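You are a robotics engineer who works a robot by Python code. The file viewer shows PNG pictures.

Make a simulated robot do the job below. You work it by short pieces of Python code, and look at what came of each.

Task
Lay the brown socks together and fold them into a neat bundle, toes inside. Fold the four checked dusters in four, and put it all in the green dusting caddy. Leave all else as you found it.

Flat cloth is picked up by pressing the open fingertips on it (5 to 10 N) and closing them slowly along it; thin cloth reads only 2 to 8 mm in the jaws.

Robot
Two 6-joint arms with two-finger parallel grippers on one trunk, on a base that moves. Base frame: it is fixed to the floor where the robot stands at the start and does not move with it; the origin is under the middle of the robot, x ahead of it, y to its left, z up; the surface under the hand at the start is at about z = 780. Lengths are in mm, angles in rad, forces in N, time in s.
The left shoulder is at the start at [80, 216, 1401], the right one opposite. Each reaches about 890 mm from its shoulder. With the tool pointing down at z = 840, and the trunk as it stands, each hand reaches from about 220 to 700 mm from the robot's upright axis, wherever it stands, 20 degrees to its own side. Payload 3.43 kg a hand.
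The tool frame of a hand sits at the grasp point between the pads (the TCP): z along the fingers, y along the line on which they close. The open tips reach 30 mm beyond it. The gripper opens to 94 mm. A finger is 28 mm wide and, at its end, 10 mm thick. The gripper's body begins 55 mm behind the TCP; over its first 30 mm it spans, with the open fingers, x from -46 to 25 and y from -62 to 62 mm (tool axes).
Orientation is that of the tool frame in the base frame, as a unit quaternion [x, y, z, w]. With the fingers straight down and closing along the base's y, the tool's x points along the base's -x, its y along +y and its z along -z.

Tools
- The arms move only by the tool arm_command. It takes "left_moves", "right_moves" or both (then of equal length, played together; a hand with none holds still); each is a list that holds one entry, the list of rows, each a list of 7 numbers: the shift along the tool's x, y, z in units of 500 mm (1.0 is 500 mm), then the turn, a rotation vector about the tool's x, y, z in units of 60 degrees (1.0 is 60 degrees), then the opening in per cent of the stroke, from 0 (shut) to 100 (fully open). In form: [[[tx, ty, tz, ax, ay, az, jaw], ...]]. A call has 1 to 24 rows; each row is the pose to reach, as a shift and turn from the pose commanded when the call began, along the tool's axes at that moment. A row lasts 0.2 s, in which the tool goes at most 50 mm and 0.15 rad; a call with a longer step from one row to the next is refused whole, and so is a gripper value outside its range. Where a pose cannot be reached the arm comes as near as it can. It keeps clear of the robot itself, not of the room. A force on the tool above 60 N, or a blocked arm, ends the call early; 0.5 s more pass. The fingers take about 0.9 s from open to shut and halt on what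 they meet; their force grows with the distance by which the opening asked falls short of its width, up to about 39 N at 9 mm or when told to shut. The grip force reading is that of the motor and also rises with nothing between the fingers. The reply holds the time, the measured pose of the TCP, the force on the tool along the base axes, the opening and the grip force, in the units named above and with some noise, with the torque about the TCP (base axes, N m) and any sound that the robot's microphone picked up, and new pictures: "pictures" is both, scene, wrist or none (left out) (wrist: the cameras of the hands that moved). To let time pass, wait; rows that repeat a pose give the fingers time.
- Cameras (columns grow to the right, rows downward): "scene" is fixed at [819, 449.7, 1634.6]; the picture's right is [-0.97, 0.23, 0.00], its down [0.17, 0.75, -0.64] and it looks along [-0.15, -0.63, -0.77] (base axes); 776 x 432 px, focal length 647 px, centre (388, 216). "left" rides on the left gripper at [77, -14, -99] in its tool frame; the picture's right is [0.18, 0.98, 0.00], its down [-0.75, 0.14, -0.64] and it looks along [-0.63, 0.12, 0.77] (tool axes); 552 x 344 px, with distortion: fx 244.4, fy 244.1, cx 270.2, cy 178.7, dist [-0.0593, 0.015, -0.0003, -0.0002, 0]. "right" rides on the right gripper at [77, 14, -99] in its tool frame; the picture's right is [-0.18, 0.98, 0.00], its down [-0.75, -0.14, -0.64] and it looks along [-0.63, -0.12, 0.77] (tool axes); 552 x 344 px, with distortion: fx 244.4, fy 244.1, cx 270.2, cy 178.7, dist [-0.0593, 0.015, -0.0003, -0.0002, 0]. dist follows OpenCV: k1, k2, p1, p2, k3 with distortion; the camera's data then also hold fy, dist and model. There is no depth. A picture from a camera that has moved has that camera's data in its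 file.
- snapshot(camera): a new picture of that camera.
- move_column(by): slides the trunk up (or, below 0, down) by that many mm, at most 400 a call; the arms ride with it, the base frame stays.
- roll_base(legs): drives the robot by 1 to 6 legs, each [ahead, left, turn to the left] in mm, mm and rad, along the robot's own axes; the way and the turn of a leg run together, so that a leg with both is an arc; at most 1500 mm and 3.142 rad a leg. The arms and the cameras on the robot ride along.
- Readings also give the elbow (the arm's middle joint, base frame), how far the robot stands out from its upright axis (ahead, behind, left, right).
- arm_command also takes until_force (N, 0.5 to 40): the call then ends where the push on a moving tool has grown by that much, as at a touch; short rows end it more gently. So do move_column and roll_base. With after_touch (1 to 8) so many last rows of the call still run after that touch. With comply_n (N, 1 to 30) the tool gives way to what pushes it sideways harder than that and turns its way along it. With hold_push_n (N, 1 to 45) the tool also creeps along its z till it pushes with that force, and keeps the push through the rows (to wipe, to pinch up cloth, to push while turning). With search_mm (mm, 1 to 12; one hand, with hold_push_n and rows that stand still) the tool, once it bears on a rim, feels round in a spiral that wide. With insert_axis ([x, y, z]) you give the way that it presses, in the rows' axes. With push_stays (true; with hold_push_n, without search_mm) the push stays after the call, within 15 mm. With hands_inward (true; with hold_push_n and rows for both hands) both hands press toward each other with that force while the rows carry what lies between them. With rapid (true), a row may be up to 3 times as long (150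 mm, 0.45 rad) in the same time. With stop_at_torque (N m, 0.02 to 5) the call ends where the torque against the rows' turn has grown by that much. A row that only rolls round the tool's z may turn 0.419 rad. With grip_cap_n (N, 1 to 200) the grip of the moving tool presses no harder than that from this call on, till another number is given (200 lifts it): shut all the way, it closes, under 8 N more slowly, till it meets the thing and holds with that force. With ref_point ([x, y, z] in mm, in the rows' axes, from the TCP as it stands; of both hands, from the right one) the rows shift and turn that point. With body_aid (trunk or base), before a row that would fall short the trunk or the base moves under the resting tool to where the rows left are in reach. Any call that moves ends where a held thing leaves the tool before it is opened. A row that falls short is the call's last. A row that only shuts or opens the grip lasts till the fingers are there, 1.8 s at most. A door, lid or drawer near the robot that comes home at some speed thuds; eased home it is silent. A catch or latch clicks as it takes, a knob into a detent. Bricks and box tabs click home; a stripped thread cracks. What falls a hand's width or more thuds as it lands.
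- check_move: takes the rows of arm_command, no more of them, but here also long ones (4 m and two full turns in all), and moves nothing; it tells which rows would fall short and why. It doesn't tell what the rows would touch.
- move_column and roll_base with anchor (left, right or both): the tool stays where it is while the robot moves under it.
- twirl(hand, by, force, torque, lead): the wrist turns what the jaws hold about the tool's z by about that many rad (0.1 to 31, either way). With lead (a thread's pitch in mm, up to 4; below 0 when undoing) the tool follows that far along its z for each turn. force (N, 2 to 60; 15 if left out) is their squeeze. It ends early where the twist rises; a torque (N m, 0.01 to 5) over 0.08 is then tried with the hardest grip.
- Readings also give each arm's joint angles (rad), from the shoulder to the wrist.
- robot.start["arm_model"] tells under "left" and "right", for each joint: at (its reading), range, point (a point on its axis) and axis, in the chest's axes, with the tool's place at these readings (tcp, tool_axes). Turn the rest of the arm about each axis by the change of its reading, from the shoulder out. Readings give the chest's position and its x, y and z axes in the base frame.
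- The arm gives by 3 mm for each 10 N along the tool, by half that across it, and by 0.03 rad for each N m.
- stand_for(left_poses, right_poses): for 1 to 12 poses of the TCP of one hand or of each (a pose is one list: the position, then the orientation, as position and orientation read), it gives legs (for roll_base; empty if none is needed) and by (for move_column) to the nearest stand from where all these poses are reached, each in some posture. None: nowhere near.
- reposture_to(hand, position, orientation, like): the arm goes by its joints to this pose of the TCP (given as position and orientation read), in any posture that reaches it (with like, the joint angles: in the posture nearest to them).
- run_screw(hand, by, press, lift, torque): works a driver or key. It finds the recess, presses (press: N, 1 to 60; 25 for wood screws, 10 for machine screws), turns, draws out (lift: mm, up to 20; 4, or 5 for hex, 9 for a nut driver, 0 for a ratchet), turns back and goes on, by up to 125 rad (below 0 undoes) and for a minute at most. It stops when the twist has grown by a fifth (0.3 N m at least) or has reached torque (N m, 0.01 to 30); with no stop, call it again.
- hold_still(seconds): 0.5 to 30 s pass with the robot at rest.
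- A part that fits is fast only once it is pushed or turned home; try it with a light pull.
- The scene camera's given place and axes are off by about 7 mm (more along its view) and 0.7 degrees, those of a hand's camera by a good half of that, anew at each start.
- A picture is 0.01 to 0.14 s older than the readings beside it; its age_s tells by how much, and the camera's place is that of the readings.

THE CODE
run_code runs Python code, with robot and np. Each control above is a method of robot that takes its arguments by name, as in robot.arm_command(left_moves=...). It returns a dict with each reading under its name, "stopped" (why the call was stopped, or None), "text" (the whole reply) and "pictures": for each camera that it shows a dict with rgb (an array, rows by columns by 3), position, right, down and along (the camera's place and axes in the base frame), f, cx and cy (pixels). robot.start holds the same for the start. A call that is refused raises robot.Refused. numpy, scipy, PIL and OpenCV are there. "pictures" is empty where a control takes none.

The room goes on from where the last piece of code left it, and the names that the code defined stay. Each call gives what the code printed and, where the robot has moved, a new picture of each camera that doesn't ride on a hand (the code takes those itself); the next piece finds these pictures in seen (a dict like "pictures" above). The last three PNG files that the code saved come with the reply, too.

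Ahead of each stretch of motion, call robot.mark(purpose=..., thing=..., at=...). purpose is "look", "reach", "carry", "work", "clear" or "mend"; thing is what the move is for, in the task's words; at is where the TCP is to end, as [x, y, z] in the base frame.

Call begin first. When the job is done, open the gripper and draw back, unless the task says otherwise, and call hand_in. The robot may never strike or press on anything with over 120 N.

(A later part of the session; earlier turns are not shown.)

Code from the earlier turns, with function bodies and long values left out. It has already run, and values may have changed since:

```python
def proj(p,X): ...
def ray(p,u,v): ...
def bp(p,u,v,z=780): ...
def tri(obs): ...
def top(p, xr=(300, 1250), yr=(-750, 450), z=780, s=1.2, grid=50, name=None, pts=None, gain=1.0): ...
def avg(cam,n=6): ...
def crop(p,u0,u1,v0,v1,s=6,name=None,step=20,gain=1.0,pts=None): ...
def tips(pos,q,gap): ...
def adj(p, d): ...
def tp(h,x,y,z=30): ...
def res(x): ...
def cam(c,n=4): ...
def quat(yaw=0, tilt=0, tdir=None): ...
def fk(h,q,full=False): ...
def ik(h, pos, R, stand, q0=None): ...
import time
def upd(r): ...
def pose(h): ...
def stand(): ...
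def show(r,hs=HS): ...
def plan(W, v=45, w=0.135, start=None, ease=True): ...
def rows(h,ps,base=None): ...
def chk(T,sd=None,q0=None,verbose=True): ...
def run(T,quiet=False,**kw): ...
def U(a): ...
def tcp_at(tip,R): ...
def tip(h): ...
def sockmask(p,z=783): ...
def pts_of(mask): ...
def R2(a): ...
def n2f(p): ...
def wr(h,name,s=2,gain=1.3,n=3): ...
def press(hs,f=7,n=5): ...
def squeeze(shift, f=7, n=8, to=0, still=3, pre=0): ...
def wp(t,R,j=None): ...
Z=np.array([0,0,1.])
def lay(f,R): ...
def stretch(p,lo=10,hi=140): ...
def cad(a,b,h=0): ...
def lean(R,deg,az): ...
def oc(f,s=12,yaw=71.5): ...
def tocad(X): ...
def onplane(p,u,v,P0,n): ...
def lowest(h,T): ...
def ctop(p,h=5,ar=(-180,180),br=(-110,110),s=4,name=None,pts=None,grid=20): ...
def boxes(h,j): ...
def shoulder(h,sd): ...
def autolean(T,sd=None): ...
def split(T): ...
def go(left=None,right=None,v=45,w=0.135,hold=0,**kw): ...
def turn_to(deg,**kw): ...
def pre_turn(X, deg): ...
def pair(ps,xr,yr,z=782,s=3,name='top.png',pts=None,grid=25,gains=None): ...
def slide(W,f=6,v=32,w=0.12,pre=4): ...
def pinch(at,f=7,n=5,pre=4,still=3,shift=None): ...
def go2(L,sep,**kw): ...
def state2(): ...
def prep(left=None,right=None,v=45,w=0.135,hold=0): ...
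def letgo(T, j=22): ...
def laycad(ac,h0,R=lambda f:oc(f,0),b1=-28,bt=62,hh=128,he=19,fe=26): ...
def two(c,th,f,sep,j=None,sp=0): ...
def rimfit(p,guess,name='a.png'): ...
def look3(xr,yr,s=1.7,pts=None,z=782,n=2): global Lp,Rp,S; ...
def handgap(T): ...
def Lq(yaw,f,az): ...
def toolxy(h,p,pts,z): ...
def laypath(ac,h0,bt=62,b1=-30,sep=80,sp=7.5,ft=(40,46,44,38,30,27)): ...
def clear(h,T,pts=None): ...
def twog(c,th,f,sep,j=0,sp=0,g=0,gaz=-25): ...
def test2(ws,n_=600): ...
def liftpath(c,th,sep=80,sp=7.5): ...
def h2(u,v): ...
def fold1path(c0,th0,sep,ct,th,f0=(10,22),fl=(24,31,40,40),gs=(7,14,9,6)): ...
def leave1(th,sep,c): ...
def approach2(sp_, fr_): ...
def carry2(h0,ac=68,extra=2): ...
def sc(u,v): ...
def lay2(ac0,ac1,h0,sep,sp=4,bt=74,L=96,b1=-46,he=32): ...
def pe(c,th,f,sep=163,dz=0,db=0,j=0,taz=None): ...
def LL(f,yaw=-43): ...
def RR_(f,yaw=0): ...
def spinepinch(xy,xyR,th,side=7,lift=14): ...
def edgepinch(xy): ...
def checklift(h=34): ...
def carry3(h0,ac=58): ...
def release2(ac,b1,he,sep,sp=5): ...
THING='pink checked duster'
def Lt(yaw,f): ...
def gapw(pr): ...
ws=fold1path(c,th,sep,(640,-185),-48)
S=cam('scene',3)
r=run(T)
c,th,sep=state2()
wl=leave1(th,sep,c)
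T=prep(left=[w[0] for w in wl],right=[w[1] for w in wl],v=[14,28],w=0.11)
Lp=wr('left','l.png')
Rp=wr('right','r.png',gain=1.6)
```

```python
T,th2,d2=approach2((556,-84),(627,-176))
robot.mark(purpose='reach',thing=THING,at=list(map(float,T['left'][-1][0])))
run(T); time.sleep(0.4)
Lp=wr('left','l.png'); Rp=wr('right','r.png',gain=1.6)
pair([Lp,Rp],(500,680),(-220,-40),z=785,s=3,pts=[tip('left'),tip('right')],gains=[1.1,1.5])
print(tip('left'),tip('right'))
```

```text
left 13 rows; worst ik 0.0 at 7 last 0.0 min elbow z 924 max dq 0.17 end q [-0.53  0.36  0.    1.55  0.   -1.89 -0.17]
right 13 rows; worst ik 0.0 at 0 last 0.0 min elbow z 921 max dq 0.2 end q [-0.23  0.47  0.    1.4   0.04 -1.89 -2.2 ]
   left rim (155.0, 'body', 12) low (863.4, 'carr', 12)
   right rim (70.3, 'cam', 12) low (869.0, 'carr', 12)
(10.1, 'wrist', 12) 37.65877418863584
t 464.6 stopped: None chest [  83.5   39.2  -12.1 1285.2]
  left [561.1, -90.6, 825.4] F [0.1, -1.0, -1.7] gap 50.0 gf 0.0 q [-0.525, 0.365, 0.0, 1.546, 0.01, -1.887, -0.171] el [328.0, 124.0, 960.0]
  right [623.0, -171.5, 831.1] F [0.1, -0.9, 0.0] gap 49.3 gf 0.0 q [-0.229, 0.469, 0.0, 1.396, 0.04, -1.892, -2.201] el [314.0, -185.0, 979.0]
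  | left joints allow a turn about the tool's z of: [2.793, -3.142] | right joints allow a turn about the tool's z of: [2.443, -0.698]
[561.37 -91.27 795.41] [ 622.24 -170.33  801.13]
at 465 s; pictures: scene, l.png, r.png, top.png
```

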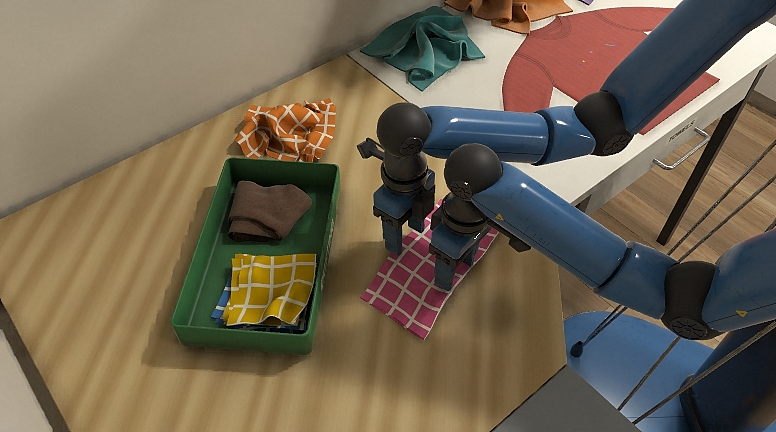

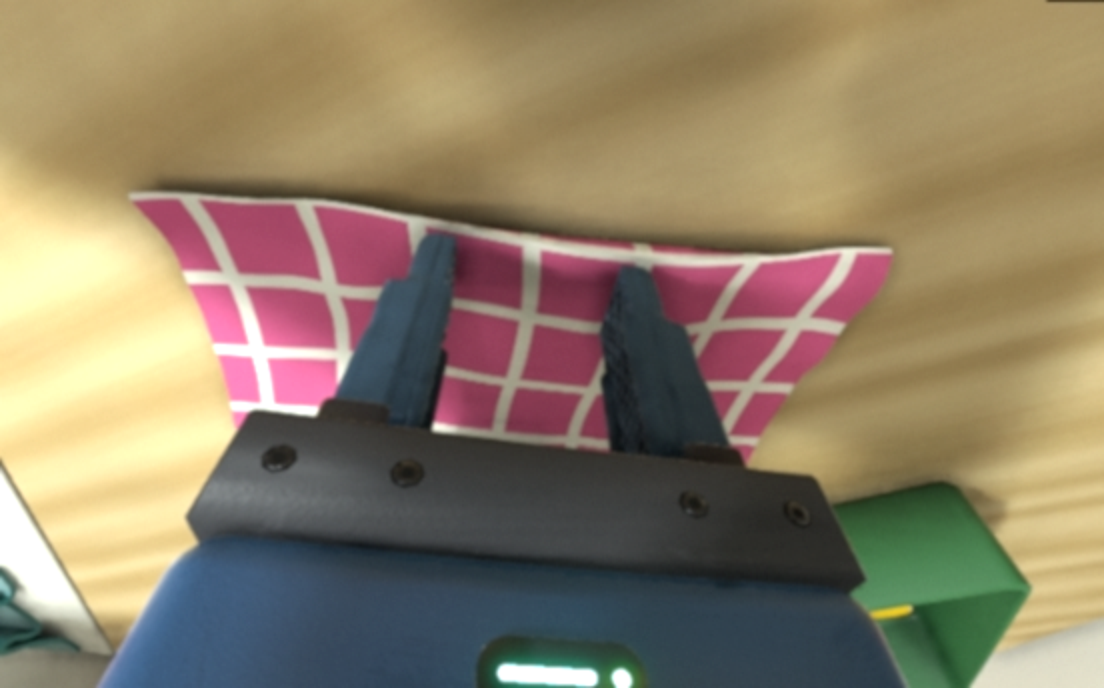

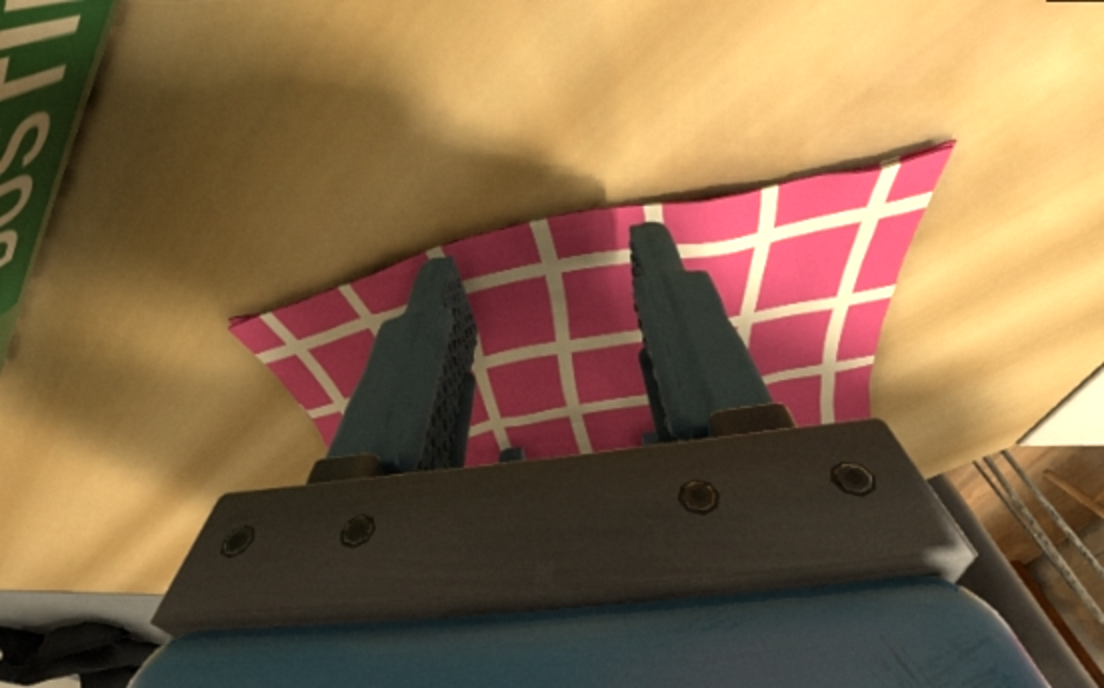

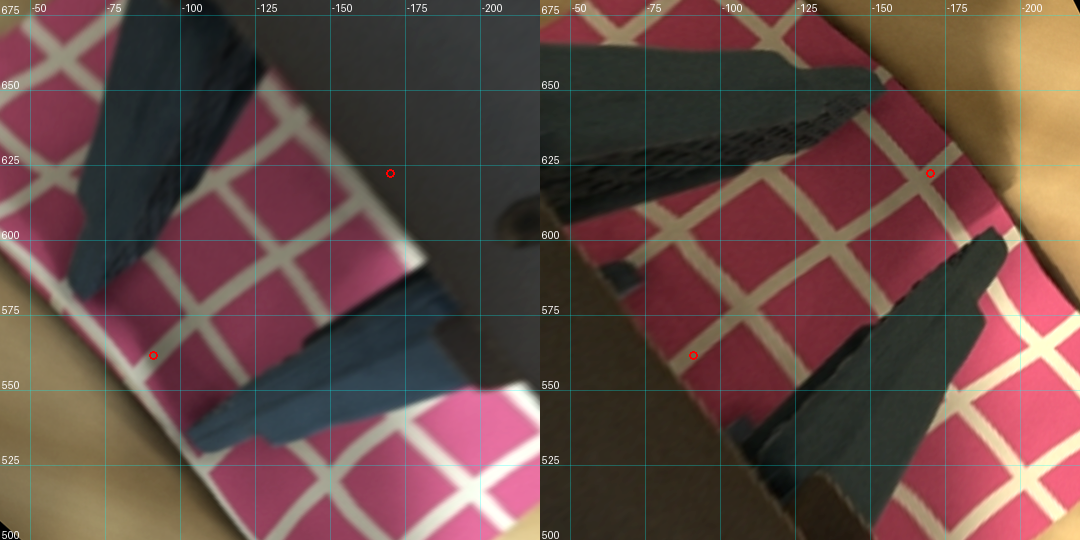

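```python
r=spinepinch((559,-88),(621.8,-167.3),th2,side=7,lift=14)
time.sleep(0.4)
Lp=wr('left','l.png'); Rp=wr('right','r.png',gain=1.6)
print(tip('left'),tip('right'))
pair([Rp],(560,690),(-230,-100),z=786,s=5,pts=[tip('left'),tip('right')],gains=[1.5])
```

```text
t 473.1 stopped: None chest [  82.6   39.5  -12.1 1285.3]
  left [560.0, -89.5, 811.9] F [0.3, 1.4, 11.5] gap 5.8 gf 4.6 q [-0.527, 0.351, 0.0, 1.52, 0.005, -1.845, -0.169] el [325.0, 126.0, 958.0]
  | left joints allow a turn about the tool's z of: [2.793, -3.142]
left 3 rows; worst ik 0.0 at 1 last 0.0 min elbow z 943 max dq 0.09 end q [-0.46  0.24  0.    1.7   0.14 -1.74 -0.2 ]
right 3 rows; worst ik 0.0 at 0 last 0.0 min elbow z 976 max dq 0.02 end q [-0.25  0.45  0.    1.39  0.01 -1.85 -2.19]
   left rim (157.6, 'body', 0) low (850.4, 'carr', 0)
   right rim (66.3, 'cam', 2) low (859.8, 'carr', 2)
(20.6, 'back', 0)
t 474.3 stopped: None chest [  83.7   39.1  -12.1 1285.2]
  left [558.3, -82.1, 820.3] F [-0.6, -1.4, -0.3] gap 3.1 gf 39.1 q [-0.461, 0.239, 0.0, 1.693, 0.141, -1.737, -0.202] el [302.0, 158.0, 942.0]
  right [622.8, -168.2, 821.3] F [0.4, 0.0, -0.3] gap 52.4 gf 0.1 q [-0.248, 0.452, 0.0, 1.395, 0.007, -1.852, -2.189] el [308.0, -181.0, 976.0]
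  | left joints allow a turn about the tool's z of: [2.793, -3.142] | right joints allow a turn about the tool's z of: [5.061, -0.698]
[560.19 -88.93 791.15] [ 622.64 -167.99  791.3 ]
at 474 s; pictures: scene, l.png, r.png, top.png
```

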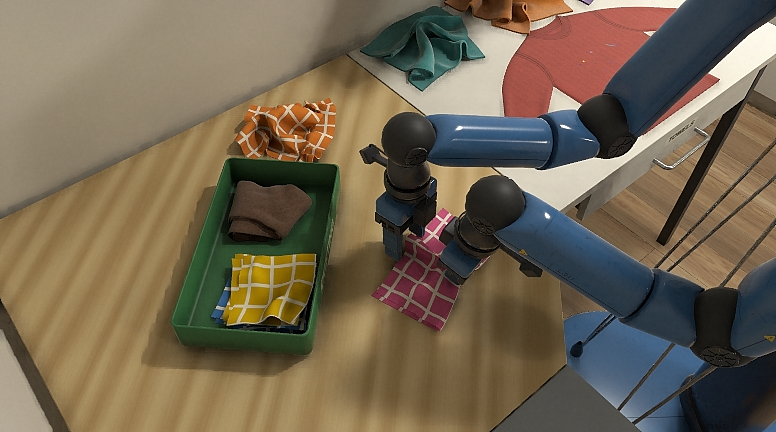

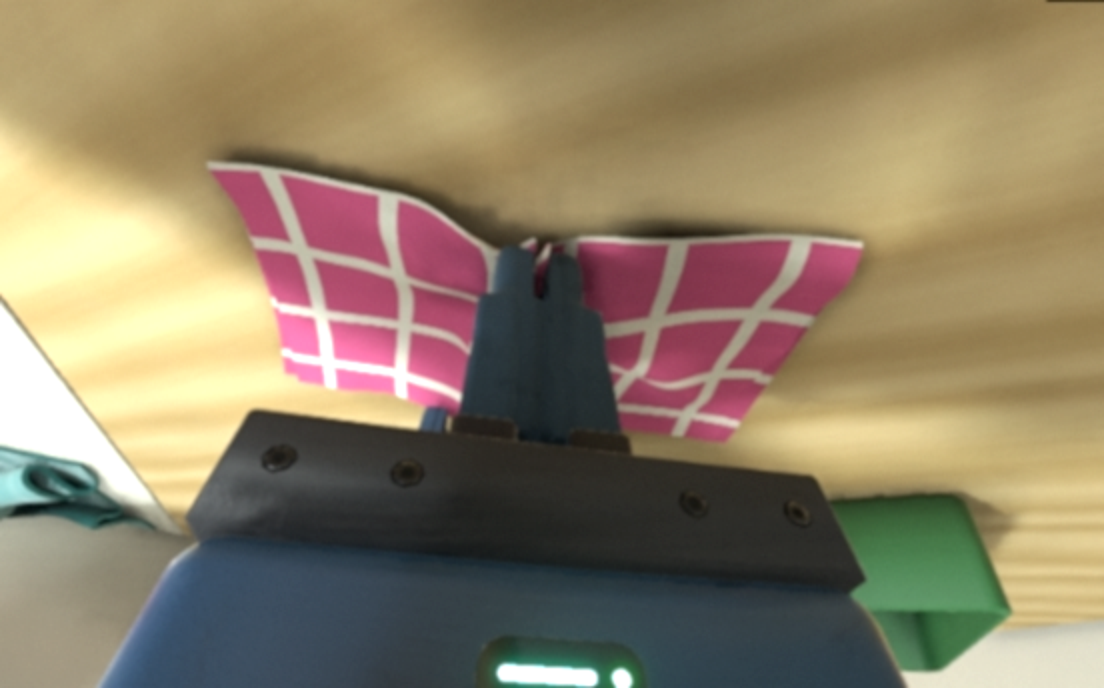

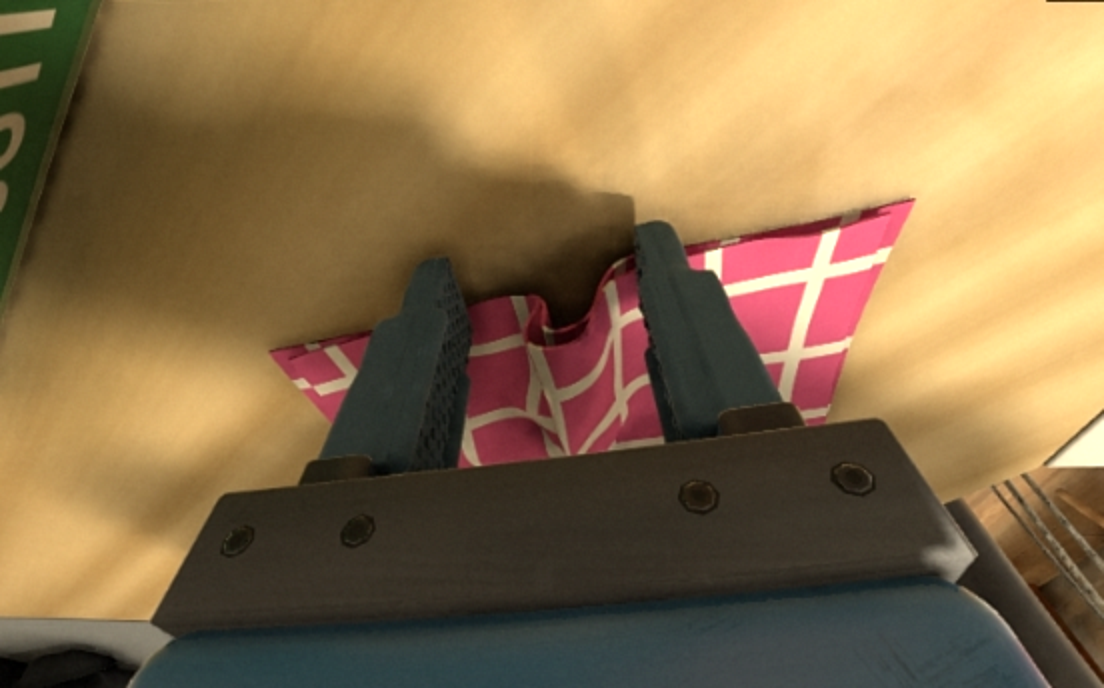

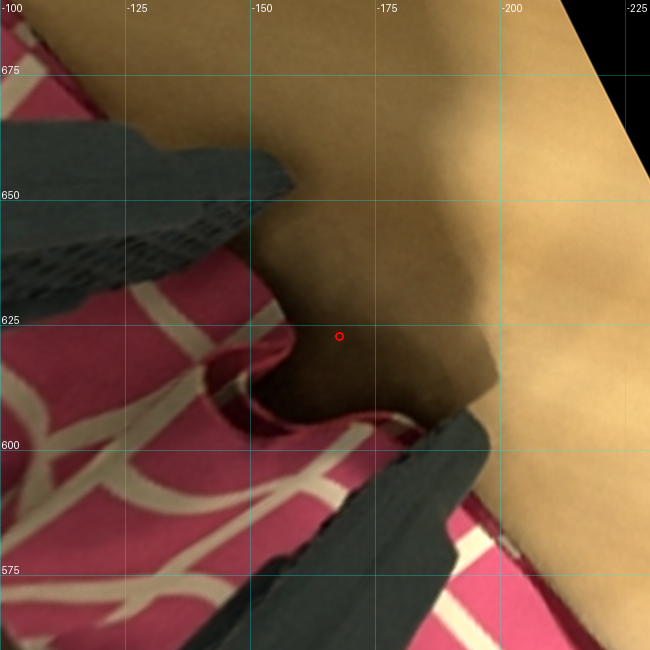

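```python
for z in (783,788): print(z,toolxy('right',Rp,[(520,297),(610,282),(272,351),(913,200),(715,252),(830,232)],z))
for z in (800,812): print(z,toolxy('right',Rp,[(533,348),(560,346),(548,335),(585,325)],z))
S=cam('scene',4); crop(S,360,480,190,340,s=7,name='c.png',step=0,gain=1.4)
crop(Rp,220,340,110,240,s=8,name='c2.png',step=0,gain=2.2)
print(d2,th2)
```

```text
783 [(array([ 626.5, -154.1,  783. ]), array([ -8.5, -11.6,  38.4])), (array([ 603.5, -172.2,  783. ]), array([-8.3, 17.7, 38.4])), (array([696.5, -93.1, 783. ]), array([ -14. , -104.2,   38.4])), (array([ 539.6, -236.6,  783. ]), array([  3.6, 107.7,  38.3])), (array([ 580.5, -196.1,  783. ]), array([-3.5, 50.5, 38.3])), (array([ 553.7, -217.7,  783. ]), array([-2.8, 85. , 38.3]))]
788 [(array([ 627.8, -157.1,  788. ]), array([ -5.4, -10.7,  33.4])), (array([ 605.6, -174.5,  788. ]), array([-5.2, 17.5, 33.3])), (array([695.2, -98.4, 788. ]), array([-10.7, -99.9,  33.4])), (array([ 544.1, -236.5,  788. ]), array([  6.3, 104. ,  33.2])), (array([ 583.5, -197.5,  788. ]), array([-0.6, 49.1, 33.3])), (array([ 557.7, -218.3,  788. ]), array([ 0.1, 82.2, 33.3]))]
800 [(array([ 619.3, -149.3,  800. ]), array([-16.9,  -8.7,  21.5])), (array([ 612.2, -153.8,  800. ]), array([-17.7,  -0.4,  21.5])), (array([ 617.5, -155.9,  800. ]), array([-12.8,  -3.3,  21.4])), (array([ 609.4, -164.2,  800. ]), array([-11.1,   8.1,  21.4]))]
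812 [(array([ 623.5, -158.1,  812. ]), array([-7.4, -6.7,  9.4])), (array([ 617.2, -162.2,  812. ]), array([-8.1,  0.7,  9.4])), (array([ 621.9, -164.1,  812. ]), array([-3.7, -1.9,  9.3])), (array([ 614.7, -171.5,  812. ]), array([-2.2,  8.4,  9.3]))]
[ 0.61 -0.79  0.  ] 37.65877418863584
at 474 s; pictures: c.png, c2.png
```

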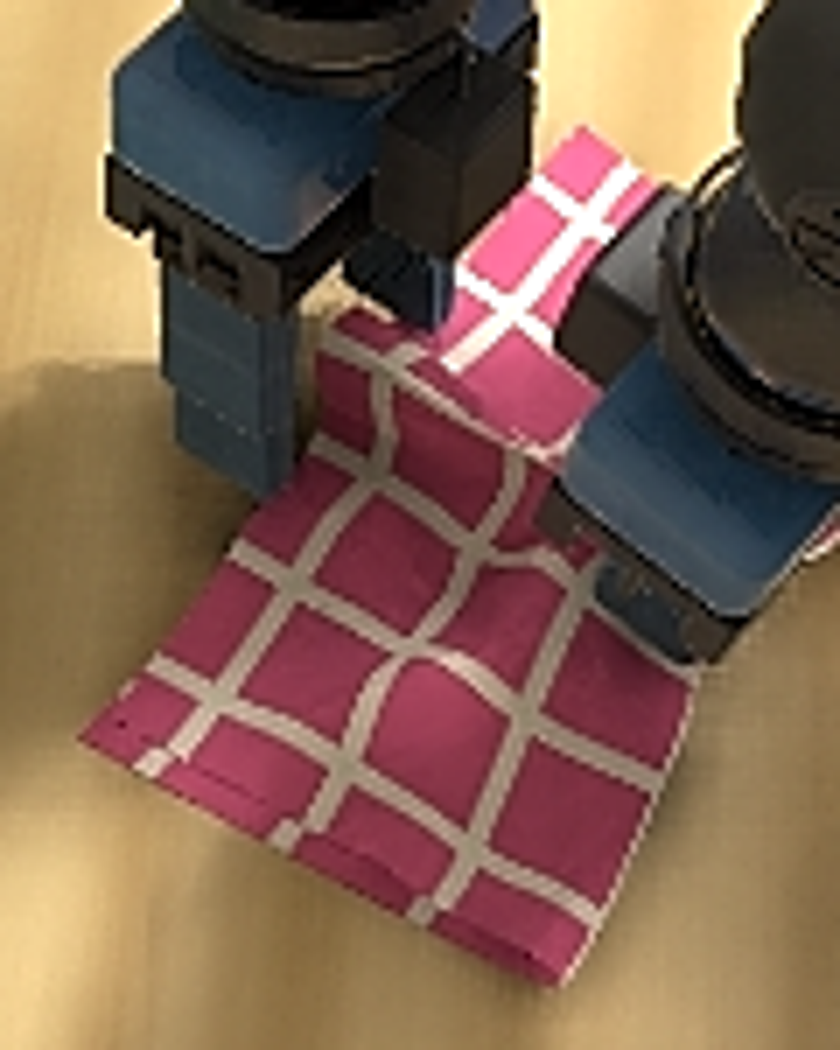

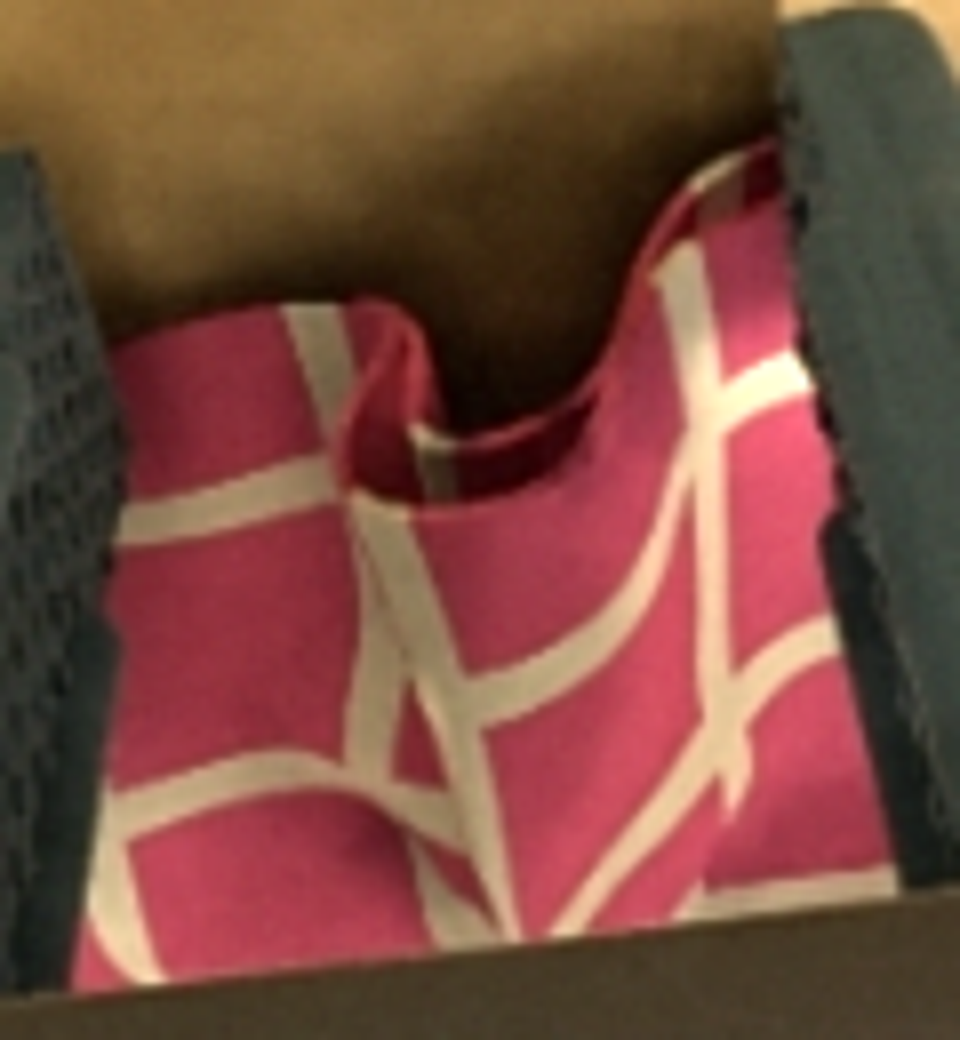

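```python
p,R=pose('right'); X=p+R.apply([-20,3,0]); X[2]=824
T=prep(right=[(p+R.apply([-6,1,-3]),R,52),(X,R,42)],v=14)
g=handgap({'left':[(*pose('left'),3)]*2,'right':[T['right'][-1],(X-[0,0,12],R,3)]}); print(g,X); assert g[0]>3
robot.mark(purpose='reach',thing=THING,at=list(map(float,X)))
run(T); time.sleep(0.2)
Rp=wr('right','r.png',gain=1.8)
print(toolxy('right',Rp,[(520,297)],783))
```

```text
right 3 rows; worst ik 0.0 at 1 last 0.0 min elbow z 969 max dq 0.03 end q [-0.28  0.41  0.    1.46  0.01 -1.88 -2.16]
   right rim (70.1, 'cam', 0) low (861.8, 'carr', 2)
(9.5, 'back', 1) [ 608.2  -154.21  824.  ]
t 475.2 stopped: None chest [  83.5   39.4  -12.1 1285.2]
  right [608.3, -154.0, 824.2] F [-0.8, -0.3, -1.0] gap 42.2 gf 0.1 q [-0.278, 0.414, 0.0, 1.464, 0.007, -1.881, -2.161] el [296.0, -176.0, 969.0]
  | right joints allow a turn about the tool's z of: [5.061, -0.698]
[(array([ 611.4, -138.4,  783. ]), array([-10.2, -11.9,  41.3]))]
at 475 s; pictures: scene, r.png
```

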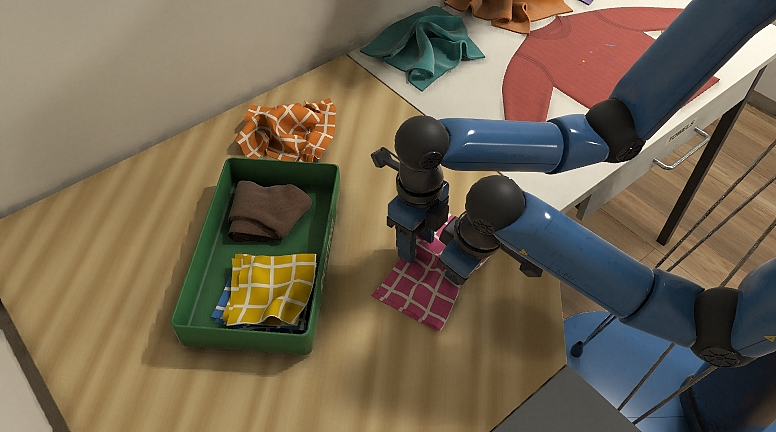

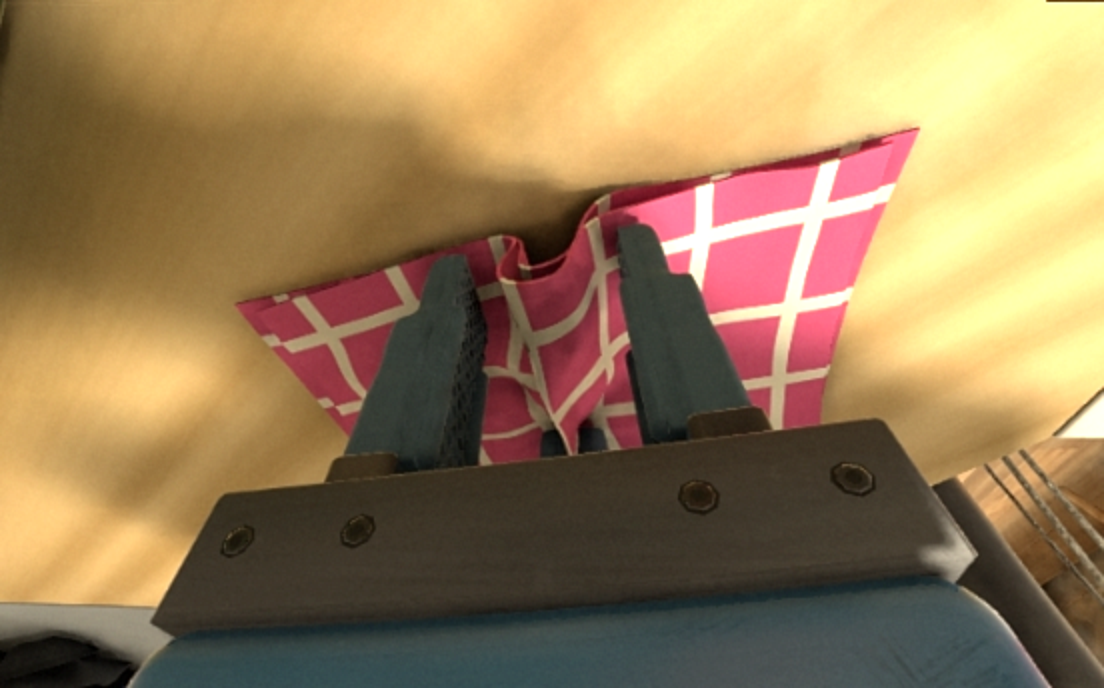

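```python
p,R=pose('right')
r=edgepinch((p+R.apply([-1,0,0]))[:2]); time.sleep(0.6)
Rp0=wr('right','r0.png',gain=1.8)
robot.mark(purpose='work',thing=THING,at=[585,-120,850])
r=checklift(34); time.sleep(0.4)
Lp=wr('left','l.png'); Rp=wr('right','r.png',gain=1.8)
```

```text
t 484.6 stopped: None chest [  82.2   40.   -12.1 1285.2]
  right [608.7, -152.6, 812.3] F [-0.6, 1.5, 10.3] gap 7.1 gf 7.9 q [-0.281, 0.408, 0.0, 1.433, 0.002, -1.841, -2.157] el [294.0, -176.0, 968.0]
  | right joints allow a turn about the tool's z of: [5.061, -0.698]
left 3 rows; worst ik 0.0 at 1 last 0.0 min elbow z 944 max dq 0.06 end q [-0.52  0.3   0.    1.7   0.01 -1.86 -0.21]
right 3 rows; worst ik 0.0 at 2 last 0.0 min elbow z 970 max dq 0.05 end q [-0.24  0.44  0.    1.48  0.08 -1.95 -2.14]
   left rim (167.3, 'body', 0) low (859.1, 'carr', 0)
   right rim (74.0, 'cam', 0) low (859.1, 'carr', 0)
(9.4, 'back', 2)
t 485.7 stopped: None chest [  84.    39.3  -12.1 1285.2]
  left [557.8, -85.0, 843.3] F [2.0, -2.3, 0.3] gap 3.1 gf 38.9 q [-0.522, 0.297, 0.0, 1.7, 0.014, -1.859, -0.211] el [312.0, 139.0, 950.0]
  right [608.4, -156.4, 838.3] F [-2.1, 3.2, -0.9] gap 6.8 gf 7.5 q [-0.243, 0.44, 0.0, 1.468, 0.082, -1.943, -2.136] el [304.0, -182.0, 973.0]
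  | left joints allow a turn about the tool's z of: [2.793, -1.396] | right joints allow a turn about the tool's z of: [5.061, -0.873]
at 486 s; pictures: scene, r0.png, l.png, r.png
```

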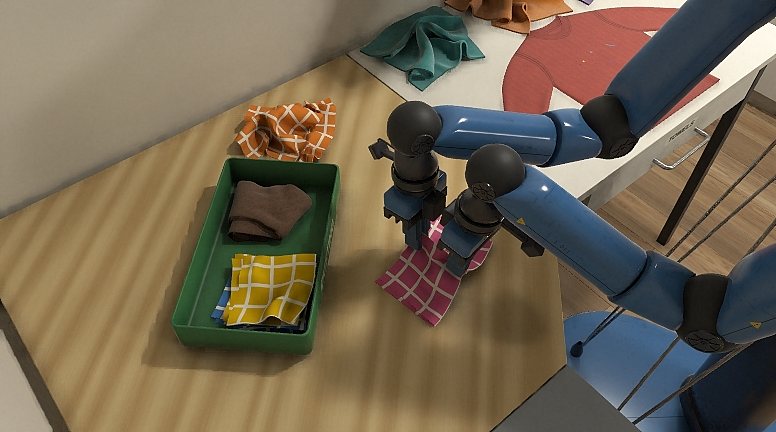

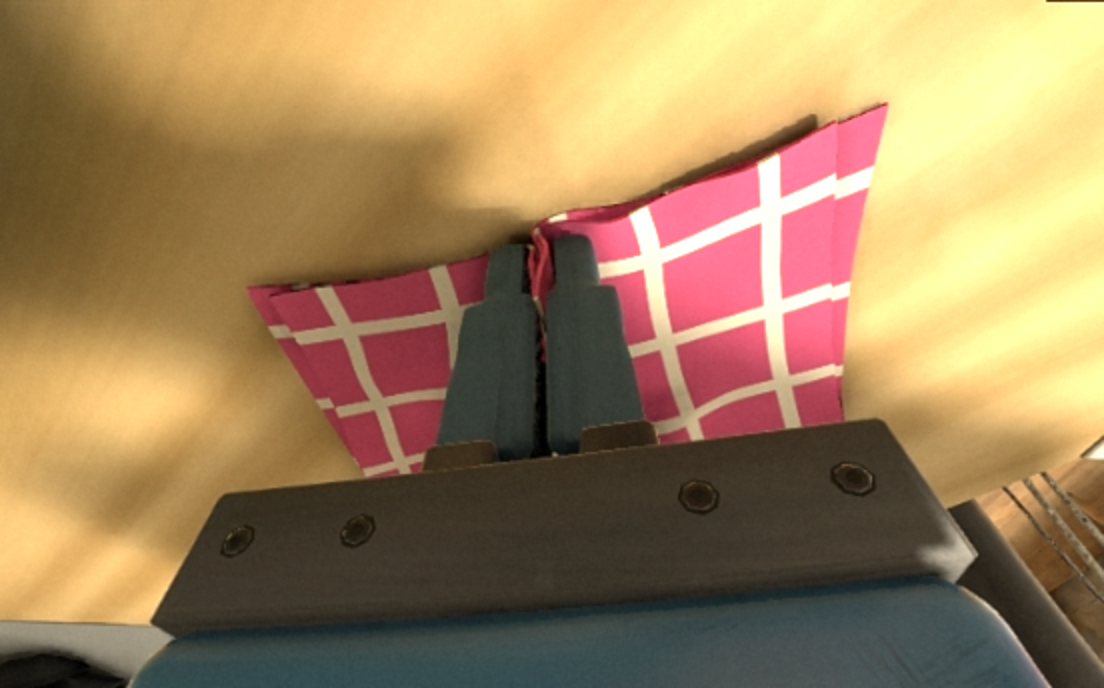

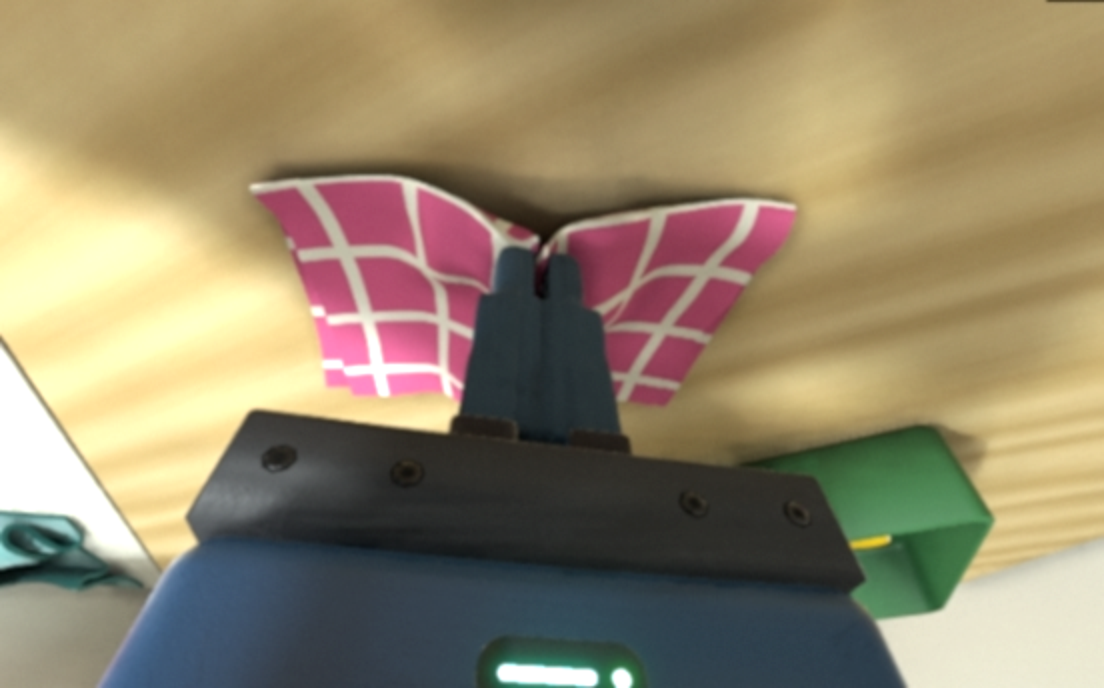

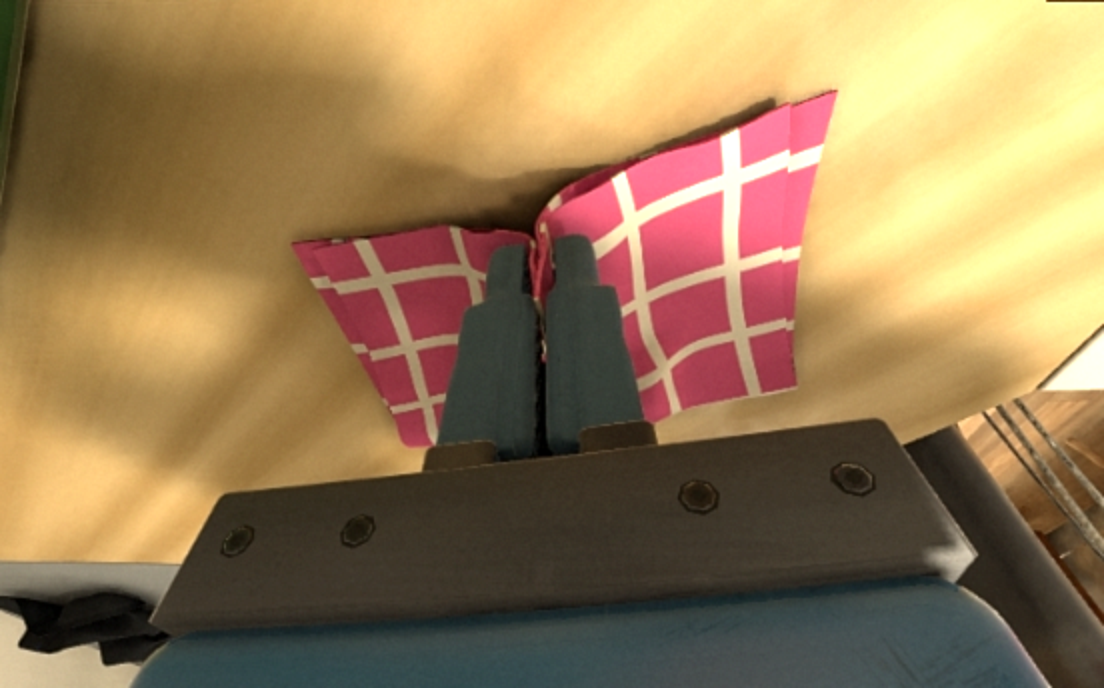

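```python
c,th,sep=state2(); print(c,th,sep)
def lower(w,dz,db=0,th=None): return (w[0],(w[1][0]-dz*Z+(db*U(th) if db else 0),w[1][1],w[1][2]))
w=lower(twog([c[0],c[1],780+84],th-2,0,sep+1,0,6,9),8)
T=prep(left=[w[0]],right=[w[1]],v=20); g=handgap(T); print(g); assert g[0]>3
robot.mark(purpose='work',thing=THING,at=list(map(float,w[0][0])))
r=run(T); time.sleep(0.5)
Lp=wr('left','l.png'); Rp=wr('right','r.png',gain=1.8)
S=cam('scene',4); crop(S,360,500,190,340,s=6,name='c.png',step=0,gain=1.4)
```

```text
[ 583.87 -121.1   810.99] 35.189293463668875 81.09319652887714
right extra tilt [0. 0. 2. 2.]
left 4 rows; worst ik 0.0 at 2 last 0.0 min elbow z 947 max dq 0.06 end q [-0.54  0.28  0.    1.88 -0.02 -1.91 -0.26]
right 4 rows; worst ik 0.0 at 2 last 0.0 min elbow z 962 max dq 0.1 end q [-0.27  0.38  0.    1.71  0.02 -1.97 -2.09]
   left rim (175.5, 'body', 0) low (886.6, 'carr', 0)
   right rim (92.4, 'cam', 0) low (883.7, 'carr', 0)
(7.7, 'back', 3)
t 487.0 stopped: None chest [  83.7   39.4  -12.1 1285.2]
  left [555.1, -81.9, 892.8] F [0.1, -1.0, -1.0] gap 3.1 gf 39.5 q [-0.536, 0.274, 0.0, 1.883, -0.024, -1.906, -0.262] el [305.0, 143.0, 947.0]
  right [602.1, -155.9, 886.3] F [-0.1, 0.7, -1.0] gap 6.8 gf 7.4 q [-0.269, 0.379, 0.0, 1.719, 0.019, -1.974, -2.087] el [284.0, -178.0, 962.0]
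  | left joints allow a turn about the tool's z of: [2.618, -1.222] | right joints allow a turn about the tool's z of: [5.061, -0.873]
at 487 s; pictures: scene, l.png, r.png, c.png
```

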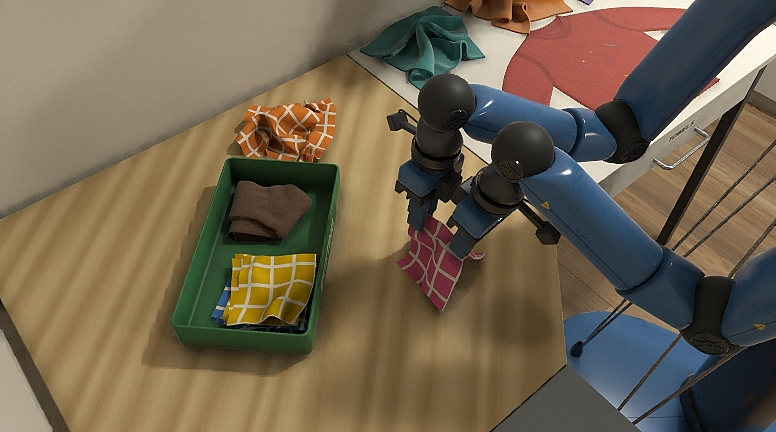

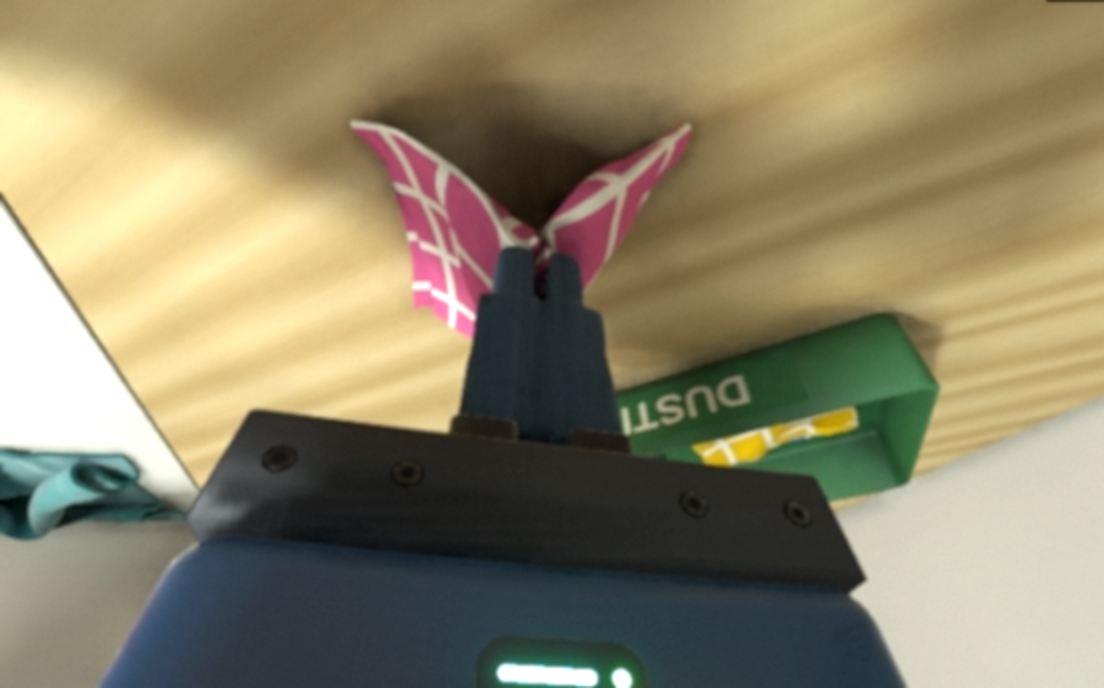

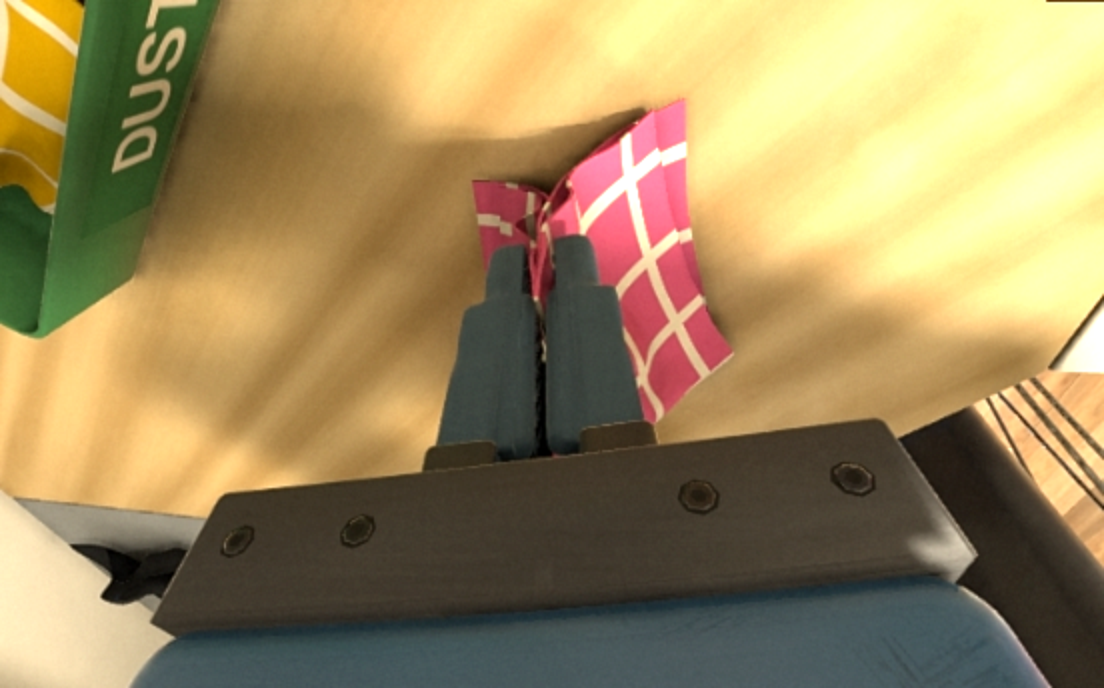

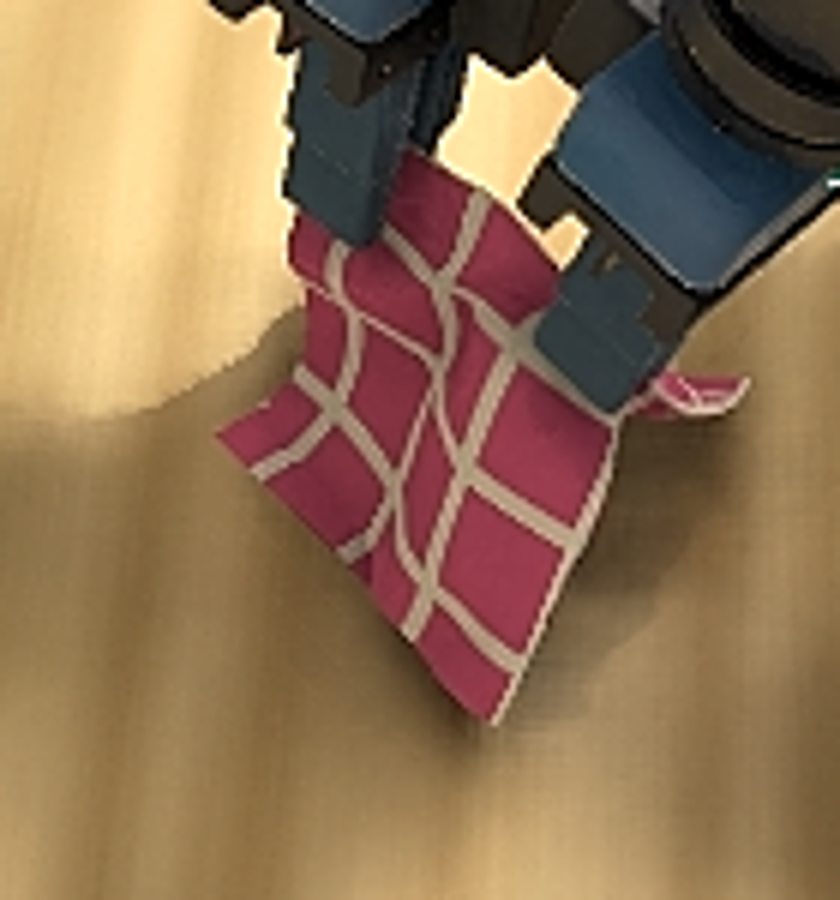

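```python
def carry4(h0,s2,ac=62,dz=8):
    c,th,sep=state2(); c2=np.array([c[0],c[1],780.])
    robot.mark(purpose='carry',thing=THING,at=list(map(float,cad(ac,64,h0+155))))
    mid=(c2+cad(ac,-40,0))/2; mid[2]=965+max(0,h0-11)
    ws=[twog(c2+130*Z+[8,0,0],th-8,5,(sep+s2)/2,0,6,18),twog(mid,(th-18.5)/2-8,27,s2,0,5,6),two(cad(ac,35,max(h0+158,184)),-18.5,42,s2,0,5),two(cad(ac,64,h0+130),-18.5,48,s2,0,5)]
    ws=[lower(w,dz) for w in ws]
    T=prep(left=[w[0] for w in ws],right=[w[1] for w in ws],v=[28,34,34,28],w=0.115)
    g=handgap(T); print(g); assert g[0]>3
    return T
SEP2=94; h0=22
T=carry4(h0,SEP2)
r=run(T); time.sleep(0.7)
Lp=wr('left','l.png'); Rp=wr('right','r.png',gain=1.8)
S=cam('scene',4); crop(S,170,350,200,360,s=6,name='c.png',step=0,gain=1.4)
```

```text
left 16 rows; worst ik 0.0 at 14 last 0.0 min elbow z 943 max dq 0.19 end q [-0.22  0.93  0.    0.73  0.   -0.82 -1.5 ]
right 16 rows; worst ik 0.0 at 14 last 0.0 min elbow z 954 max dq 0.18 end q [-0.25  0.87  0.    0.82 -0.24 -0.88 -1.17]
   left rim (87.1, 'fing', 15) low (932.1, 'carr', 0)
   right rim (80.4, 'fing', 15) low (930.7, 'carr', 0)
(9.4, 'back', 0)
t 491.1 stopped: None chest [  83.7   39.4  -12.1 1285.2]
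  left [917.3, -100.4, 954.1] F [-6.2, -7.7, -1.7] gap 3.1 gf 38.8 q [-0.227, 0.929, 0.0, 0.737, 0.01, -0.822, -1.501] el [489.0, 101.0, 1098.0]
  right [888.1, -190.2, 947.0] F [2.3, 6.9, -0.4] gap 6.8 gf 6.8 q [-0.257, 0.876, 0.0, 0.815, -0.244, -0.88, -1.164] el [418.0, -174.0, 1082.0]
  | left joints allow a turn about the tool's z of: [1.396, -2.618] | right joints allow a turn about the tool's z of: [4.189, -1.745]
at 492 s; pictures: scene, l.png, r.png, c.png
```

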